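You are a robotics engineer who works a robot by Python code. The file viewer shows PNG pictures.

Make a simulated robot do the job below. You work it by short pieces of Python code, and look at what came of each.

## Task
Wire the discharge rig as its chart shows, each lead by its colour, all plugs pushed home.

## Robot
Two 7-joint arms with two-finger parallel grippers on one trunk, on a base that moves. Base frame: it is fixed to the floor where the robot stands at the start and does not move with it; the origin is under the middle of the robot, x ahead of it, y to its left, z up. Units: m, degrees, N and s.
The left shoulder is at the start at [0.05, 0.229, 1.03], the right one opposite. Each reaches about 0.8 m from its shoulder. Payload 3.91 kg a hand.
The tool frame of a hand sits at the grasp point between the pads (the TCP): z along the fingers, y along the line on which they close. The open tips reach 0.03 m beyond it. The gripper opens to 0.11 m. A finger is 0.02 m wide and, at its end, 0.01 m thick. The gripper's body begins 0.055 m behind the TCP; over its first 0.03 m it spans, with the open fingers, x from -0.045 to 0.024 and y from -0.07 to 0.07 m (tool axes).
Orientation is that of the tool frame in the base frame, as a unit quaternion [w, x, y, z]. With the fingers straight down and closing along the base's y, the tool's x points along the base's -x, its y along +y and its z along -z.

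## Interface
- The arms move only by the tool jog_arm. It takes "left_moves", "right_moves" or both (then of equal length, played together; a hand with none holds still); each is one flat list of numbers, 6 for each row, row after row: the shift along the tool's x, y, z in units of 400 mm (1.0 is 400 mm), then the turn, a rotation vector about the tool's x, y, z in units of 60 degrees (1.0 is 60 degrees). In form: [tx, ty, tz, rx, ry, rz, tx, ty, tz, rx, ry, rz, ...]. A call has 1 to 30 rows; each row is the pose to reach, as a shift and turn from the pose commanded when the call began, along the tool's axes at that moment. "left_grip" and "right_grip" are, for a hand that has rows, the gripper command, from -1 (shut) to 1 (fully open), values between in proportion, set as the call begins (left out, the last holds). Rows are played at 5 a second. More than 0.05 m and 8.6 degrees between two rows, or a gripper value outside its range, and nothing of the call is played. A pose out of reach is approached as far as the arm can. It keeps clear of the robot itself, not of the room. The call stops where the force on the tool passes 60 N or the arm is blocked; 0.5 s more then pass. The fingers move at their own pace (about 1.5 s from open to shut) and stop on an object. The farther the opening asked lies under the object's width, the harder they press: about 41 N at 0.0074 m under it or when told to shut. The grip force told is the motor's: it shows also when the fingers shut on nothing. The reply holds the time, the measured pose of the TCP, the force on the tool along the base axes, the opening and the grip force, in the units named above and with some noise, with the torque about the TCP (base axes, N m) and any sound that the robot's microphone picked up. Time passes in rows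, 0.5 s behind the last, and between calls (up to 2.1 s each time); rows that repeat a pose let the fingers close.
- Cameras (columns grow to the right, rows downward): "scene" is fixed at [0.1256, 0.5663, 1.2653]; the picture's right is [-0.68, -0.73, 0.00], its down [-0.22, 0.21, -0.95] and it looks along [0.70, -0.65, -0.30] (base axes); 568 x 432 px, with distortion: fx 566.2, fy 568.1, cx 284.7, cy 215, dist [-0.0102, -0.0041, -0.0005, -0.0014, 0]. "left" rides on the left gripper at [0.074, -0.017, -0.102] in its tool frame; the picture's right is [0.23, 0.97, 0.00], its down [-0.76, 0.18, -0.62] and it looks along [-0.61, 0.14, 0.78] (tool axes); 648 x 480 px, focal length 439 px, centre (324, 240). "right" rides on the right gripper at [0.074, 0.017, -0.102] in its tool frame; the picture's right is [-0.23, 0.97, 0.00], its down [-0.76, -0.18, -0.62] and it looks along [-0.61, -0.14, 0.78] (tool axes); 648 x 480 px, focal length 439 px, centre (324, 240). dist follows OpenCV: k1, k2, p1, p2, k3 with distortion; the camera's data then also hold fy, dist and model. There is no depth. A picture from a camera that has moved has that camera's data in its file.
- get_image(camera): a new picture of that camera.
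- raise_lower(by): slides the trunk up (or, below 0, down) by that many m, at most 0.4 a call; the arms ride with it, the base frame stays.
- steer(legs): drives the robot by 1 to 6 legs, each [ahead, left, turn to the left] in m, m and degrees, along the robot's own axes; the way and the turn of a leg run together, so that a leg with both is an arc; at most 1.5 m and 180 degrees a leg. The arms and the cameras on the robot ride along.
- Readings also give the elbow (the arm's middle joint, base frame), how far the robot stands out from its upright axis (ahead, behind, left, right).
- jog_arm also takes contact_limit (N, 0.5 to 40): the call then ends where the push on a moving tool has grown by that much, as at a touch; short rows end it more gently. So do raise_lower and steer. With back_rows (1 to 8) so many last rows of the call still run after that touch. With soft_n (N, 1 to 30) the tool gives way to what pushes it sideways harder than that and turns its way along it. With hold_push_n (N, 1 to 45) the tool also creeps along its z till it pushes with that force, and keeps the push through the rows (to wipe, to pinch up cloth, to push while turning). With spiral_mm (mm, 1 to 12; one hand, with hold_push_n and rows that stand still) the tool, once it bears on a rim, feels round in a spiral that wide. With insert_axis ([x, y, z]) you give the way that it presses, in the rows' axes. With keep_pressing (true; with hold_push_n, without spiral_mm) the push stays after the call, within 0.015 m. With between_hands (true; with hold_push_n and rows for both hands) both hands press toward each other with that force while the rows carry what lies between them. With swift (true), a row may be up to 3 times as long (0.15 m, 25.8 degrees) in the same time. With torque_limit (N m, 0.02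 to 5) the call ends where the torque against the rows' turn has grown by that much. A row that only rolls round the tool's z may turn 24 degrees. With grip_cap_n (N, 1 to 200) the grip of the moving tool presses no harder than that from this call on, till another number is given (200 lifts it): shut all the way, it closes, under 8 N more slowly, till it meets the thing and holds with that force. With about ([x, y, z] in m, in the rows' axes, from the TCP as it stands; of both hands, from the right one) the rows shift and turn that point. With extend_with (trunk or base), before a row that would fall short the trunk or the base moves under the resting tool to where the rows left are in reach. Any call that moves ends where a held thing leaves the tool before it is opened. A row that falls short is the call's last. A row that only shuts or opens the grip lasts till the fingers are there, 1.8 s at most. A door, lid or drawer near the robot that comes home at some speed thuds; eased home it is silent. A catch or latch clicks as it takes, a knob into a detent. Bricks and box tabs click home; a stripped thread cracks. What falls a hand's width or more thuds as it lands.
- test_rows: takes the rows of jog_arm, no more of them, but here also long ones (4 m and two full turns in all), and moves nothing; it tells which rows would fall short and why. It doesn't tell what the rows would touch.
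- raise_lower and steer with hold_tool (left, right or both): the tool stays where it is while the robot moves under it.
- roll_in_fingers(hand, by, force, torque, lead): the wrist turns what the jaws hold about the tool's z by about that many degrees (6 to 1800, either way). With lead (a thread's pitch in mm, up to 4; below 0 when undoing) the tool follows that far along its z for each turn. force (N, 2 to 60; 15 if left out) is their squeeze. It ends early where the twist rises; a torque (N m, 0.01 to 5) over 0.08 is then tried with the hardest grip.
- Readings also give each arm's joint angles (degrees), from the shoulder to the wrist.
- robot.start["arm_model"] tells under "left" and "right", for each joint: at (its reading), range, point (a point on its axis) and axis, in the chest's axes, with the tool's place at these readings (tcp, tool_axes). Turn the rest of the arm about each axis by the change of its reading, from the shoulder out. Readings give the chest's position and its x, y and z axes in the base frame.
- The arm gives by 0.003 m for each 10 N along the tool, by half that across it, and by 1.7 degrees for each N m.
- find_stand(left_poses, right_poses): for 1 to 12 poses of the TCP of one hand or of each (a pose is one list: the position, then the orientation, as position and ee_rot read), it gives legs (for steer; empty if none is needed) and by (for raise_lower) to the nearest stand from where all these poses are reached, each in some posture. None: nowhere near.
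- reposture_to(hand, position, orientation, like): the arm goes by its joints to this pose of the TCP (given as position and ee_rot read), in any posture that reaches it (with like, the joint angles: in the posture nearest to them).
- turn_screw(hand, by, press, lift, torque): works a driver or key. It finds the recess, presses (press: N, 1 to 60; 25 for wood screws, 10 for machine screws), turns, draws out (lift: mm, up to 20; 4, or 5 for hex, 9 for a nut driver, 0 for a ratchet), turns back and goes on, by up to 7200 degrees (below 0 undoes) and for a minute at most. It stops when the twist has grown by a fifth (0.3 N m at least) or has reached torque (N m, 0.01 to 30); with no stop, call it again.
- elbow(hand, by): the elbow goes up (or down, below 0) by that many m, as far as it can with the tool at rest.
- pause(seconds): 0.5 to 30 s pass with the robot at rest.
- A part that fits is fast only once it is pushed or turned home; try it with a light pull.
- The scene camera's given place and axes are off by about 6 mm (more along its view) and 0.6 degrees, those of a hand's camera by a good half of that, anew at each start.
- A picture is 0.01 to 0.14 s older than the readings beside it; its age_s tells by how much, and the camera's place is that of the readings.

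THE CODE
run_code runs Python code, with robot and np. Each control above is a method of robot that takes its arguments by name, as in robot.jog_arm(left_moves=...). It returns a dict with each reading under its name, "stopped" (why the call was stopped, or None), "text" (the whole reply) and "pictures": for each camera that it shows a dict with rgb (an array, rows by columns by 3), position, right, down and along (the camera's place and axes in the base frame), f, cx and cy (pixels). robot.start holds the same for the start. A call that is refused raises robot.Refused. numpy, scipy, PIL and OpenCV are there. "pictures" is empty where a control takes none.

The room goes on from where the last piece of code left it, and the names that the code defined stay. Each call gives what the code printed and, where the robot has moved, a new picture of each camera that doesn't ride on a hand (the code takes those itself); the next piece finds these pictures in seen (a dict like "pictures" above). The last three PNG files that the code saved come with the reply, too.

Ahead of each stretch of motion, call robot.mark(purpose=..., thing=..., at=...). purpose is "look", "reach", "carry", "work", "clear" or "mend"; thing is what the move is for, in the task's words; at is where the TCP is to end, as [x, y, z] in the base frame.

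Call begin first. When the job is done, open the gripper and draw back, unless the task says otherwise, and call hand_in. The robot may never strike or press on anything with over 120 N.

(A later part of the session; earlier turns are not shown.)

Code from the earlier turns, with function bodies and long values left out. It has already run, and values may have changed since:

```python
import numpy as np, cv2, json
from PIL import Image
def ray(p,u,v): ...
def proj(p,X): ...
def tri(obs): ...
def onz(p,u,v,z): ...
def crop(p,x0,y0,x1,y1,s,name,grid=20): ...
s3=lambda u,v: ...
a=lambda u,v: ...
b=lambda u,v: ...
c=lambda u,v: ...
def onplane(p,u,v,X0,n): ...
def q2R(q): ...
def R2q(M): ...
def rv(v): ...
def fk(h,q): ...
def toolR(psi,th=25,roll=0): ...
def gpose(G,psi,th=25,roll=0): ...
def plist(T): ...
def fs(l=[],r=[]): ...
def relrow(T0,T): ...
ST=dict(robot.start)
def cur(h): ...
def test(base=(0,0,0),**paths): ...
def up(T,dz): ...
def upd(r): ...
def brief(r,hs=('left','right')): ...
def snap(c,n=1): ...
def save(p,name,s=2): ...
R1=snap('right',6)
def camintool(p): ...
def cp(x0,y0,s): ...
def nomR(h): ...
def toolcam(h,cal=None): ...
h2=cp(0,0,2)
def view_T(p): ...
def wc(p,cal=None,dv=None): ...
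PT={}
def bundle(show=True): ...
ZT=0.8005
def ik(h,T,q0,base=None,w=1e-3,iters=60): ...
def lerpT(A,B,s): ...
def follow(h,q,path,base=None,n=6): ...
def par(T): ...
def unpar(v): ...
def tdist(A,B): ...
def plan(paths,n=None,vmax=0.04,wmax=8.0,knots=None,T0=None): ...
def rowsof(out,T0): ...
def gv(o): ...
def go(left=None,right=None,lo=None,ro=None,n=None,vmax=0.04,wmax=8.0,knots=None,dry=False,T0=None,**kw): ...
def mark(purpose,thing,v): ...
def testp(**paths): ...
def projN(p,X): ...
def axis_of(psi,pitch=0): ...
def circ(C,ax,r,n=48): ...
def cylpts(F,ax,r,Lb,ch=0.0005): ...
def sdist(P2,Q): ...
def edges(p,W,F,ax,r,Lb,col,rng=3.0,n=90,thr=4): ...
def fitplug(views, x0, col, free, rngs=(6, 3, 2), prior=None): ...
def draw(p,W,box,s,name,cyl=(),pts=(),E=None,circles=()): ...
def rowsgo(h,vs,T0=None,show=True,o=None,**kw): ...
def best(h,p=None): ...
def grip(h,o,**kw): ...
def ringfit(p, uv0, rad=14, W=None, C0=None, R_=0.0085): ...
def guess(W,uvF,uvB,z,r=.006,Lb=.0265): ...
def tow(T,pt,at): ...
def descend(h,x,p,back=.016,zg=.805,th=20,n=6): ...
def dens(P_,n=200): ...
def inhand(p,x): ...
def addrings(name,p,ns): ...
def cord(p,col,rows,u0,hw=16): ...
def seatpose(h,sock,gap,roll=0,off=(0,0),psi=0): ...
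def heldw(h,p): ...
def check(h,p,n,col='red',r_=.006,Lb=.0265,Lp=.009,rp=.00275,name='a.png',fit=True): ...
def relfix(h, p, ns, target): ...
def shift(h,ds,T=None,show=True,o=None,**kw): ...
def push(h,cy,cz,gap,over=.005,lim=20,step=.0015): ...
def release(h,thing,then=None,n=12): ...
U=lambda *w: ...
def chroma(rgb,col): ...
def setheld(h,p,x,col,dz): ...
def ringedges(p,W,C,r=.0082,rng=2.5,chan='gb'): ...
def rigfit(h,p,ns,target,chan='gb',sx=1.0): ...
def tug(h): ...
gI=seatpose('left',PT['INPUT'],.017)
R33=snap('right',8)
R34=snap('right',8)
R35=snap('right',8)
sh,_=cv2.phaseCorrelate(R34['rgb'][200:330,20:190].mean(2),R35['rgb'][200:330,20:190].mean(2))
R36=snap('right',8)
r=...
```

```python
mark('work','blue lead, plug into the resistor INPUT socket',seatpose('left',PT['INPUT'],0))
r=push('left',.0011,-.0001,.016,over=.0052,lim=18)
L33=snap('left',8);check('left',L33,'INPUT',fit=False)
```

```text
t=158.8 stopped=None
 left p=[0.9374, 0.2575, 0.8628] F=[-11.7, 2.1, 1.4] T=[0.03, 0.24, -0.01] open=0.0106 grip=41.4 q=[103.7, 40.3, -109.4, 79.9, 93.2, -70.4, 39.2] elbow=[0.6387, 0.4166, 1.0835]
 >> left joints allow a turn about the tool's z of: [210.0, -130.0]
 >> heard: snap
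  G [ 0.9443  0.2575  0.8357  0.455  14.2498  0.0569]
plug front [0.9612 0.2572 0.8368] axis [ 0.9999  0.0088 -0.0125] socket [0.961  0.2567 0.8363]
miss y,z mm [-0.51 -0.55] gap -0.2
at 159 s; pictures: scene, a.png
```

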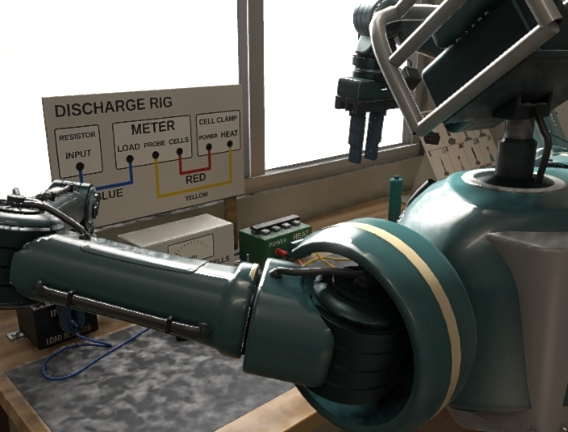

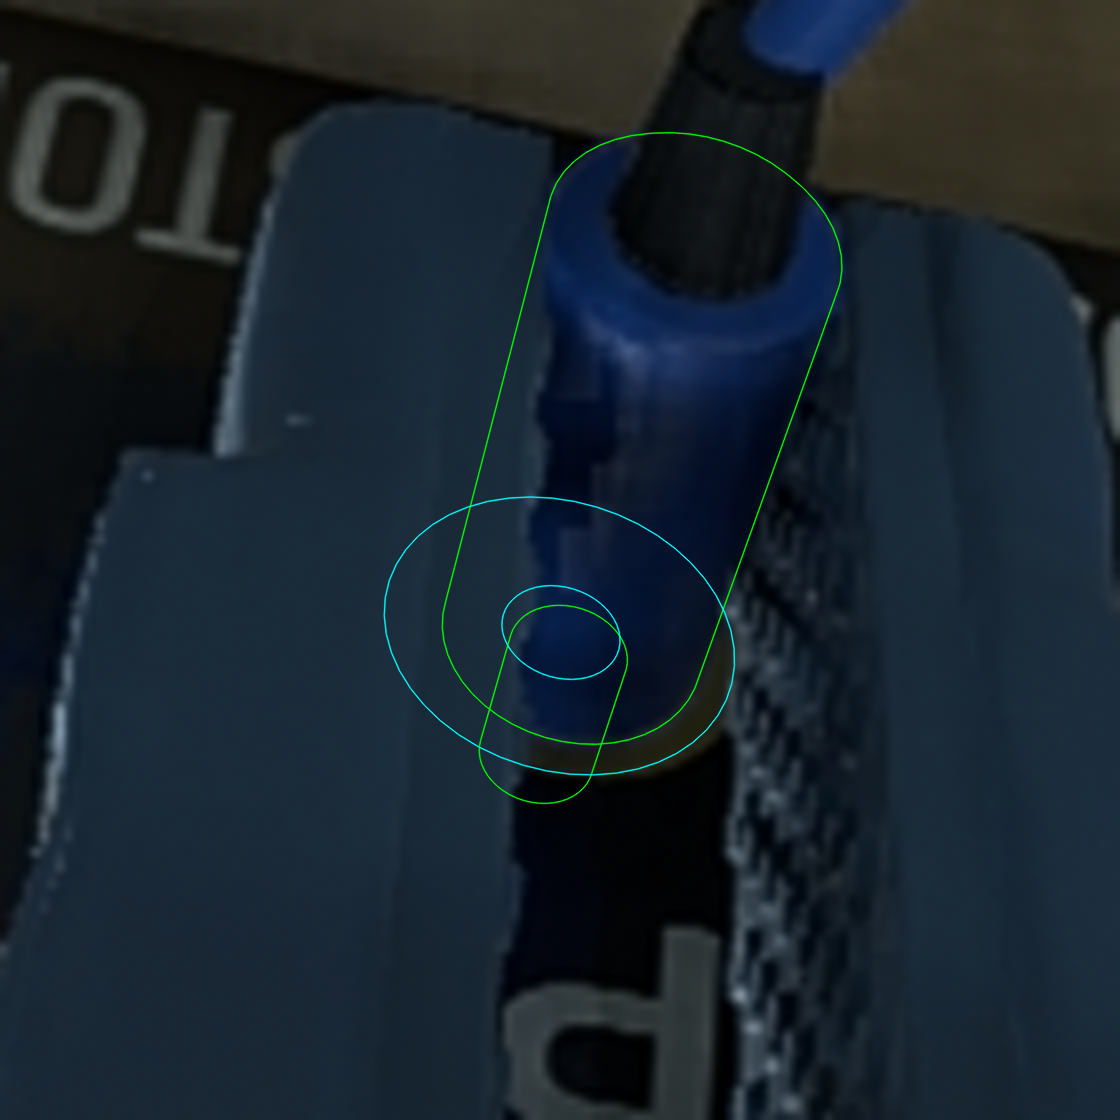

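```python
d=.0058;r=shift('left',[[-d*.45,0,0],[-d*.85,0,0],[-d,0,0],[-d,0,0]])
L34=snap('left',8)
Image.fromarray(np.hstack([cv2.resize(np.clip(p['rgb'][195:245,290:340].astype(float)*3,0,255).astype(np.uint8),None,fx=11,fy=11,interpolation=cv2.INTER_CUBIC) for p in(L33,L34)])).save('a.png')
```

```text
t=159.7 stopped=None
 left p=[0.937, 0.2575, 0.8623] F=[0.0, 0.9, 1.8] T=[0.05, -0.02, 0.0] open=0.0106 grip=40.8 q=[103.8, 41.1, -109.4, 81.2, 92.3, -69.6, 40.1] elbow=[0.6396, 0.4224, 1.0835]
 >> left joints allow a turn about the tool's z of: [210.0, -130.0]
  G [ 0.9443  0.2574  0.8353  0.4242 15.1731  0.2878]
at 160 s; pictures: scene, a.png
```

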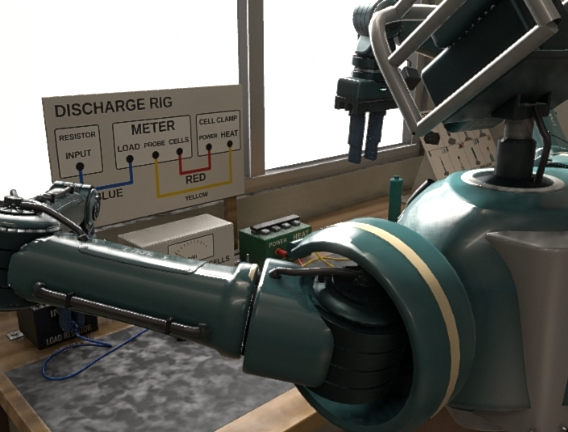

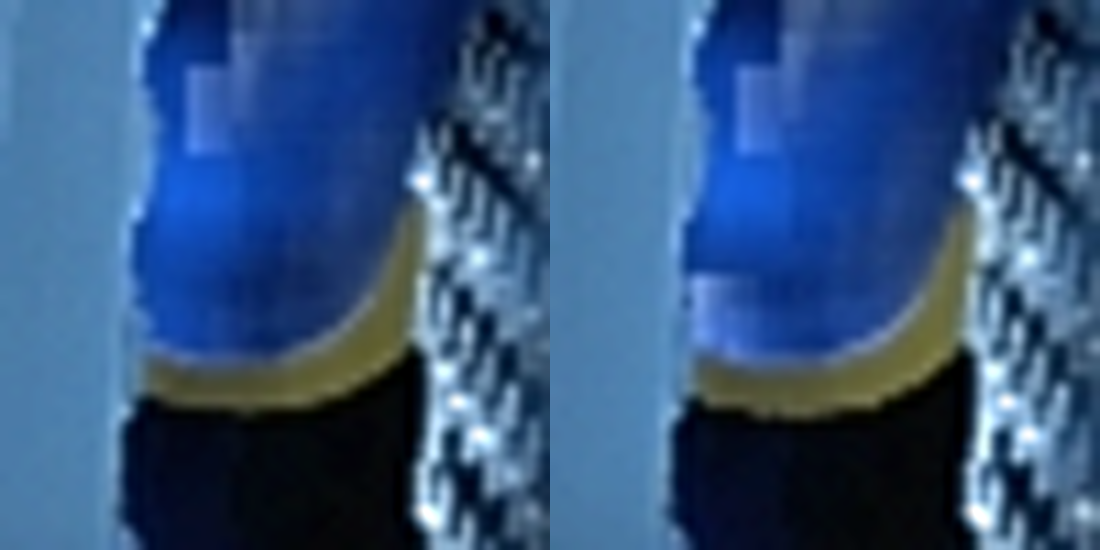

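```python
r=shift('left',[[-.0012,0,0]]*2)
L35=snap('left',8)
Image.fromarray(np.hstack([cv2.resize(np.clip(p['rgb'][195:245,290:340].astype(float)*3,0,255).astype(np.uint8),None,fx=9,fy=9,interpolation=cv2.INTER_CUBIC) for p in(L33,L35)])).save('c.png')
sh=cv2.phaseCorrelate(L34['rgb'][200:245,300:328].mean(2),L35['rgb'][200:245,300:328].mean(2))[0];print(sh)
if ST['left_wrist_force'][0]>1.5:
    r=release('left','blue lead, plug in INPUT',then=[[.88,.24,.97,0,12,0],[.71,.14,1.10,0,0,0]])
    L36=snap('left',10);R37=snap('right',10);save(L36,'a.png');save(R37,'b.png')
```

```text
t=160.2 stopped=None
 left p=[0.9369, 0.2576, 0.8623] F=[3.2, 0.1, -0.7] T=[0.01, -0.08, 0.01] open=0.0106 grip=40.8 q=[103.8, 41.3, -109.4, 81.5, 92.1, -69.5, 40.3] elbow=[0.6396, 0.4224, 1.0835]
 >> left joints allow a turn about the tool's z of: [210.0, -130.0]
  G [ 0.9443  0.2575  0.8353  0.4239 15.2867  0.2881]
(-0.06390088328232402, 0.4376990973258046)
t=164.1 stopped=None
 left p=[0.7091, 0.1396, 1.1269] F=[0.3, 1.3, 0.3] T=[0.0, 0.01, -0.01] open=0.0298 grip=0.0 q=[135.8, 35.2, -94.1, 97.7, 131.0, -106.5, 67.0] elbow=[0.5858, 0.3941, 1.2204]
 >> left joints allow a turn about the tool's z of: [240.0, -130.0]
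  G [ 0.709   0.1397  1.0989  0.1145 -0.1145 -0.1147]
at 164 s; pictures: scene, c.png, a.png, b.png
```

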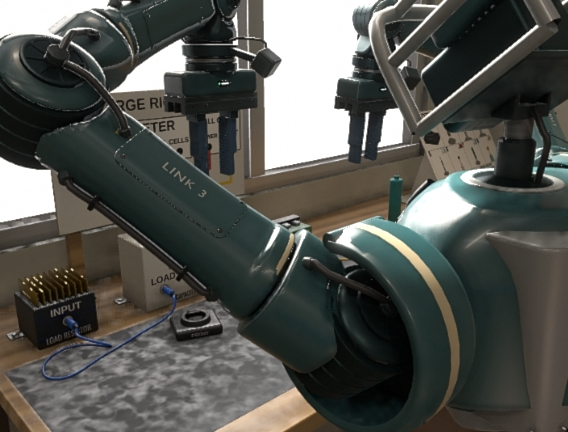

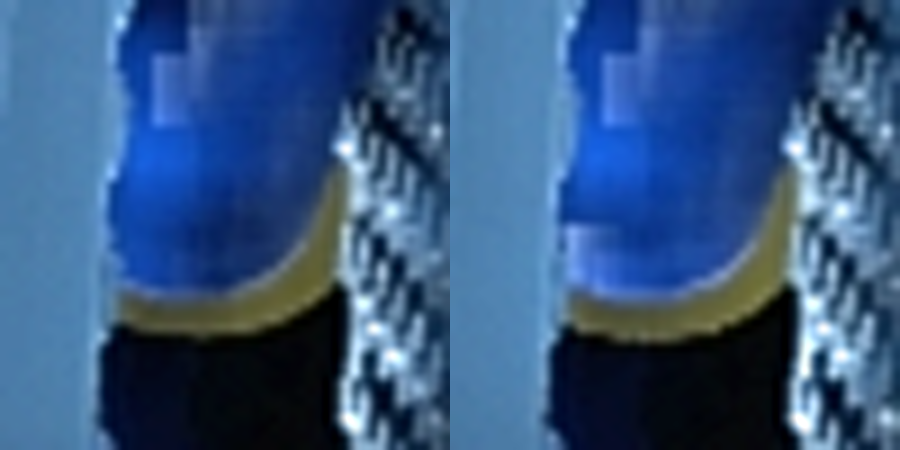

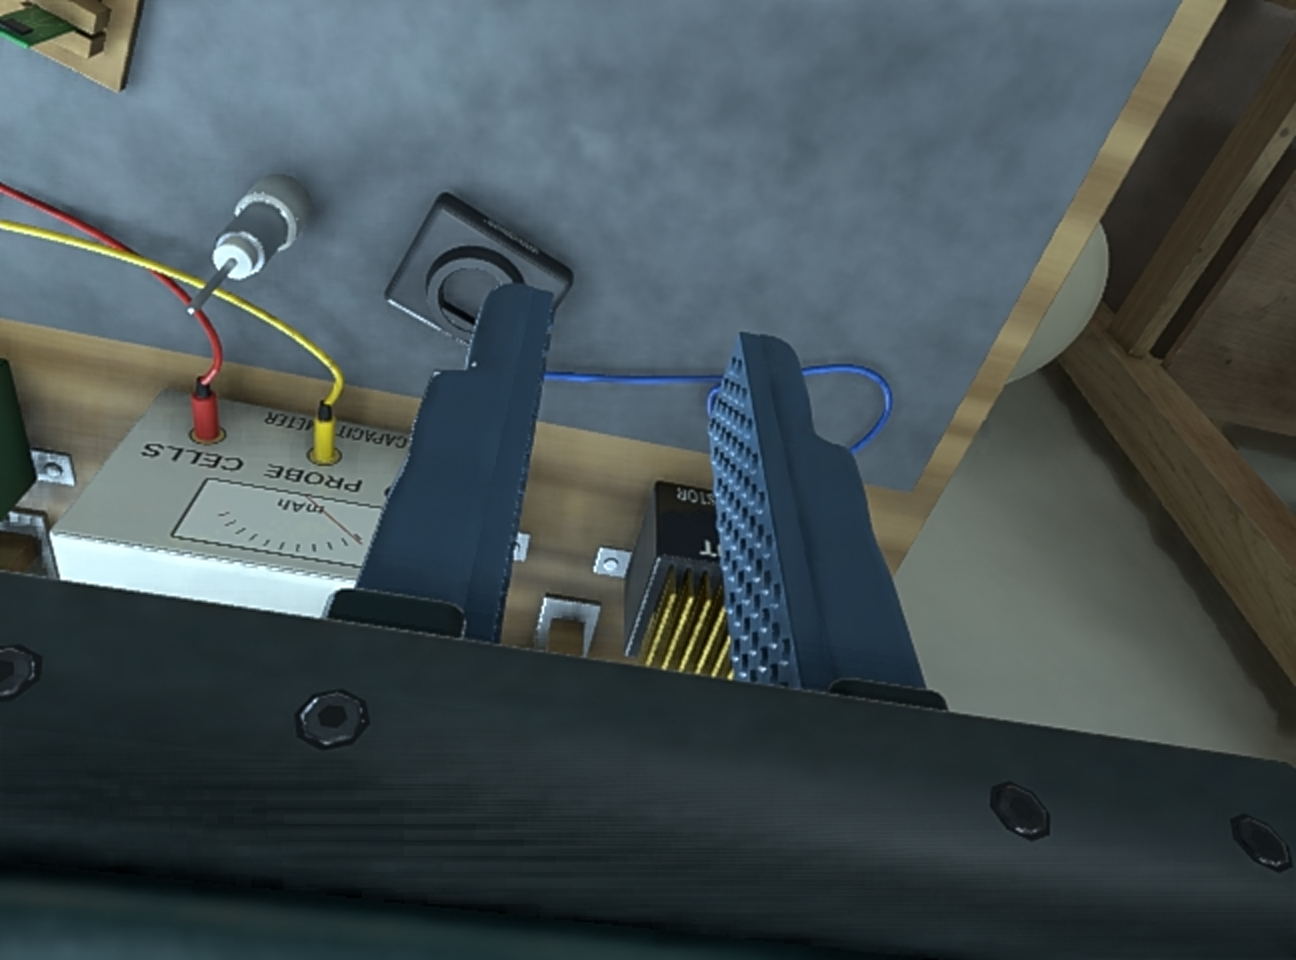

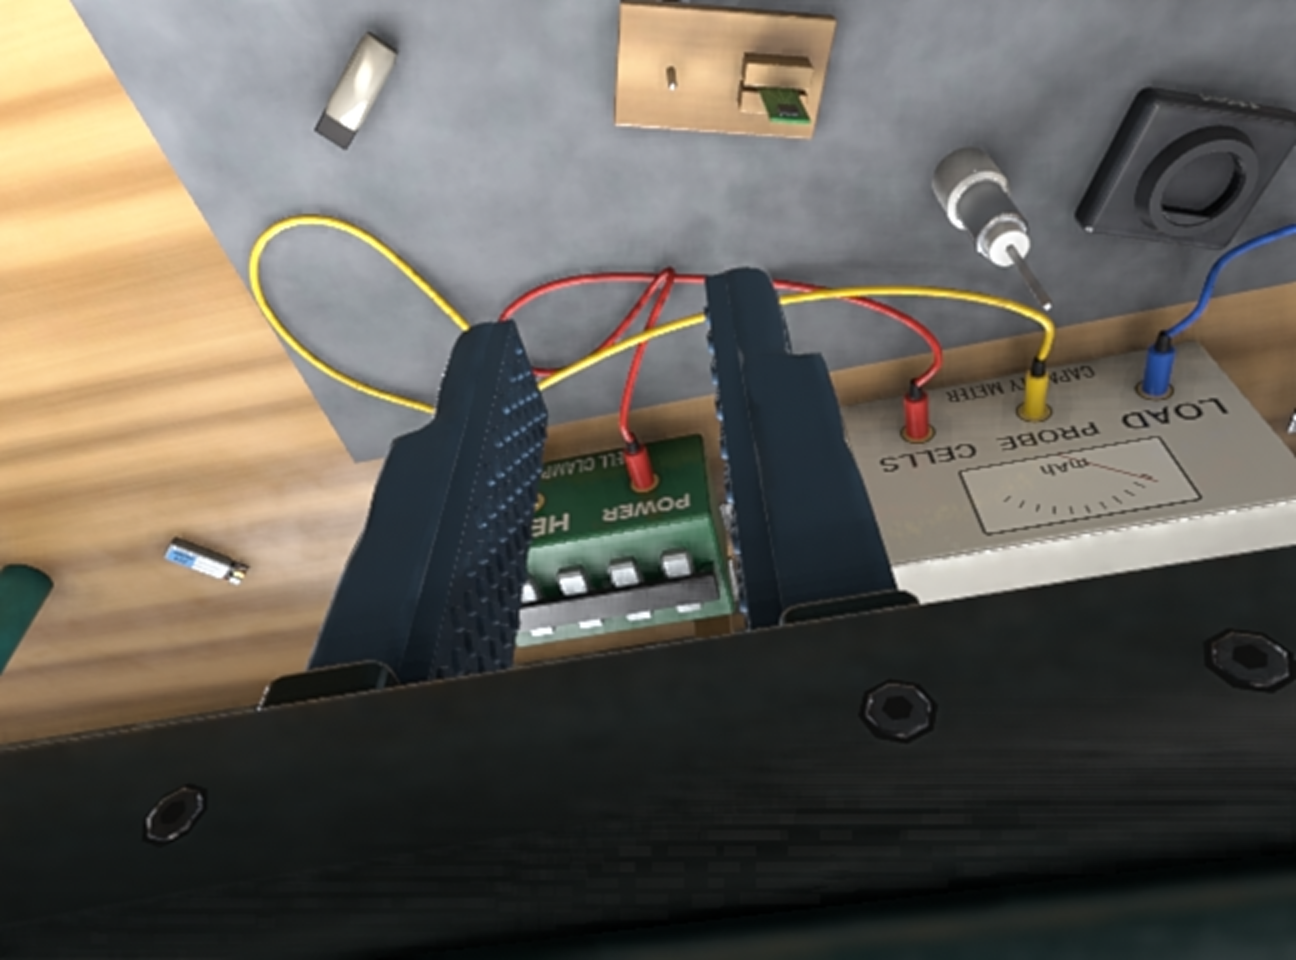

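```python
robot.mark(purpose='clear',thing='the wired discharge rig',at=[float(v) for v in cur('left')[0]])
r=upd(robot.jog_arm(left_moves=[0]*6,right_moves=[0]*6,left_grip=1,right_grip=1));brief(r)
L37=snap('left',12);R38=snap('right',12);S22=snap('scene',12)
tiles=[]
for n,p in(('INPUT',L37),('LOAD',L37),('PROBE',L37),('CELLS',L37),('POWER',R38),('HEAT',R38)):
    u,v=proj(wc(p),PT[n]-[.012,0,0]).astype(int);t_=cv2.resize(p['rgb'][v-28:v+28,max(0,u-20):max(0,u-20)+40],None,fx=7,fy=7,interpolation=cv2.INTER_CUBIC)[::-1,::-1].copy();cv2.putText(t_,n,(5,385),0,.7,(255,0,255),2);tiles.append(t_)
Image.fromarray(np.hstack(tiles)).save('a.png');save(R38,'b.png');crop(S22,0,250,240,400,5,'c.png')
for nm,p,q in(('start',R1,[(541,172),(590,88)]),('now',R37,[(331,140),(383,41)])):
    A,B=[onz(wc(p),*h2(*u),.806) for u in q];print('stick',nm,(A+B)/2,np.degrees(np.arctan2(*(A-B)[[1,0]])))
W=wc(R37);print('shaft',proj(W,PT['shaft']),h2(1047,305),'jig',proj(W,PT['jig1']),h2(811,138))
print('holder',[onz(wc(L36),*h2(*u),ZT+.015)[:2] for u in[(443,194),(573,275),(386,296)]])
```

```text
t=165.4 stopped=None
 left p=[0.7094, 0.1396, 1.1266] F=[0.2, -0.1, 0.2] T=[0.0, -0.02, 0.01] open=0.1093 grip=0.0 q=[136.3, 35.2, -95.0, 97.9, 131.2, -105.9, 66.4] elbow=[0.5831, 0.3941, 1.224]
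 right p=[0.699, -0.15, 1.1084] F=[-0.5, -0.3, 0.9] T=[0.0, -0.01, -0.02] open=0.109 grip=0.0 q=[134.2, 41.4, -91.0, 107.7, 126.3, -103.9, 71.0] elbow=[0.5807, -0.4168, 1.2051]
 >> left joints allow a turn about the tool's z of: [240.0, -130.0]
 >> right joints allow a turn about the tool's z of: [120.0, -250.0]
stick start [ 0.7296 -0.2724  0.806 ] -46.703975490532436
stick now [ 0.7296 -0.2733  0.806 ] -50.566516826620536
shaft [523.1269 151.4045] (523.25, 152.25) jig [405.2649  67.31  ] (405.25, 68.75)
holder [array([0.8046, 0.0654]), array([0.8314, 0.133 ]), array([0.8646, 0.0416])]
at 165 s; pictures: scene, a.png, b.png, c.png
```

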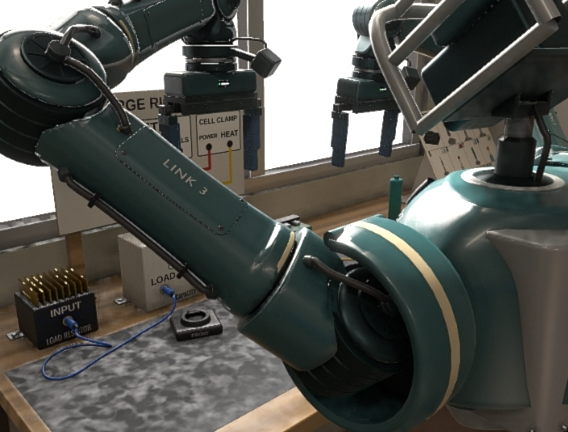

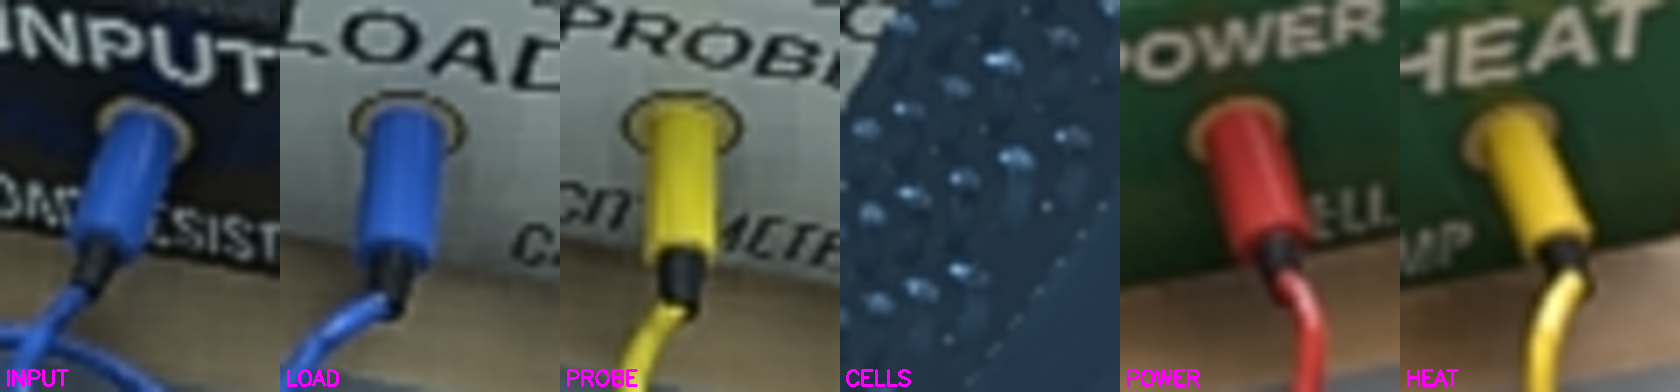

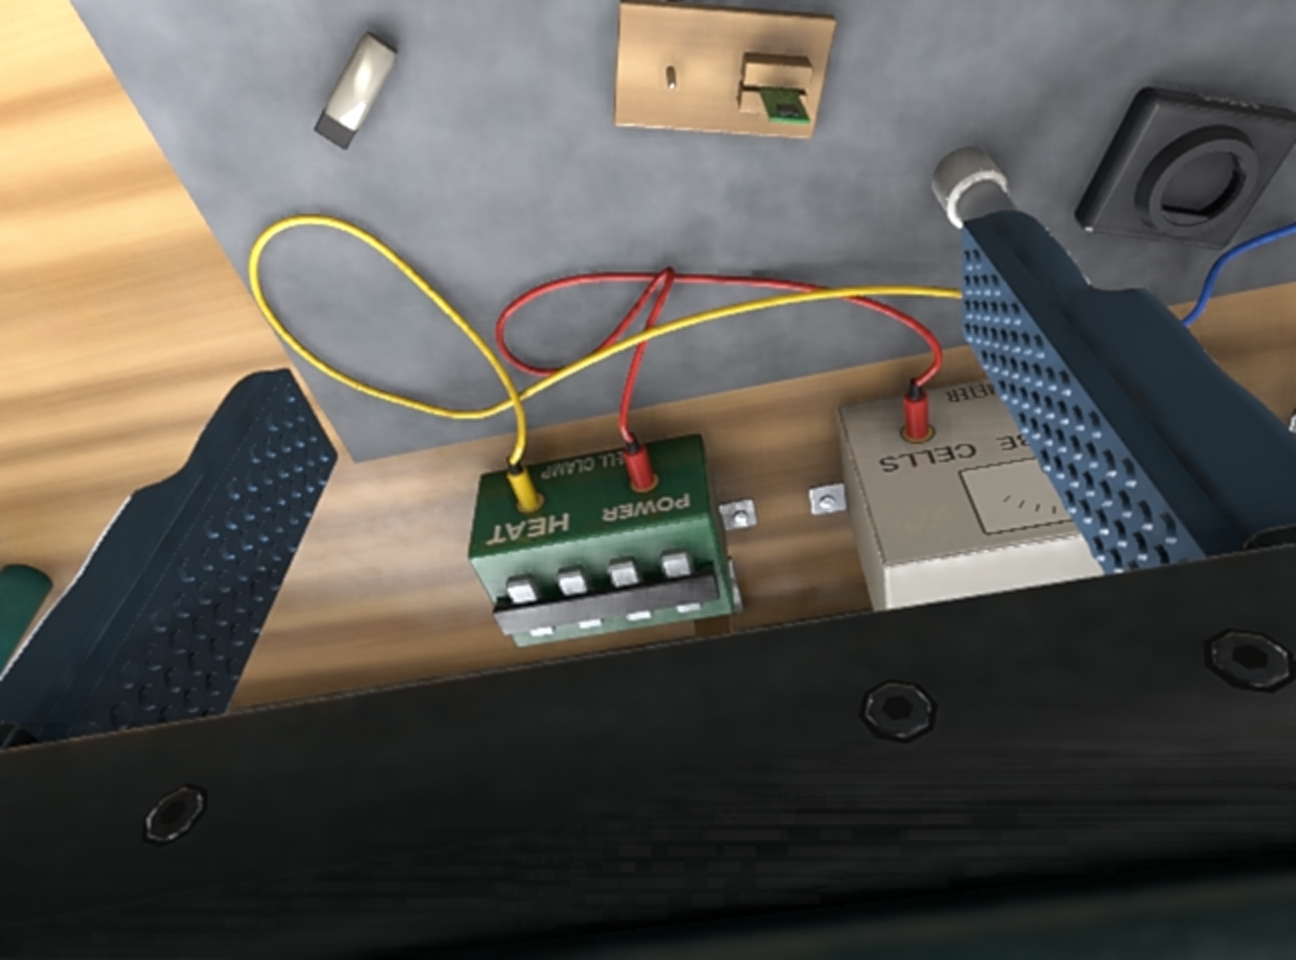

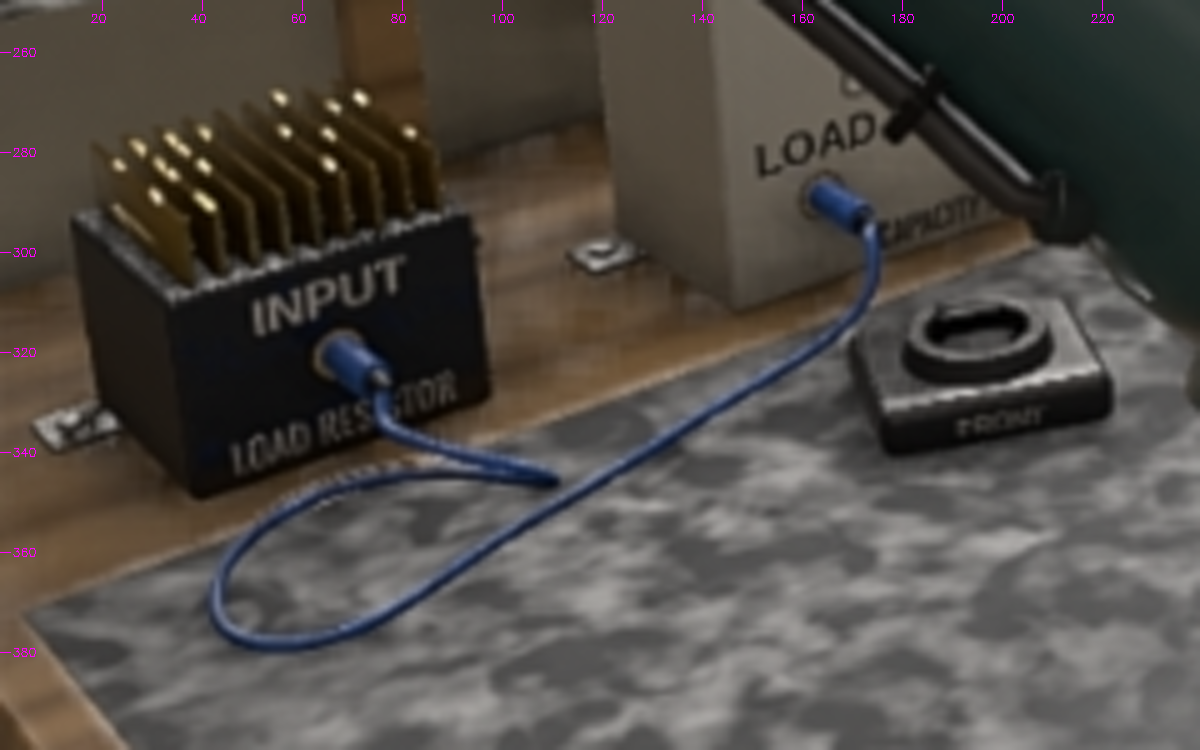

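Request:
hand_in()

```text
Handed in.
```

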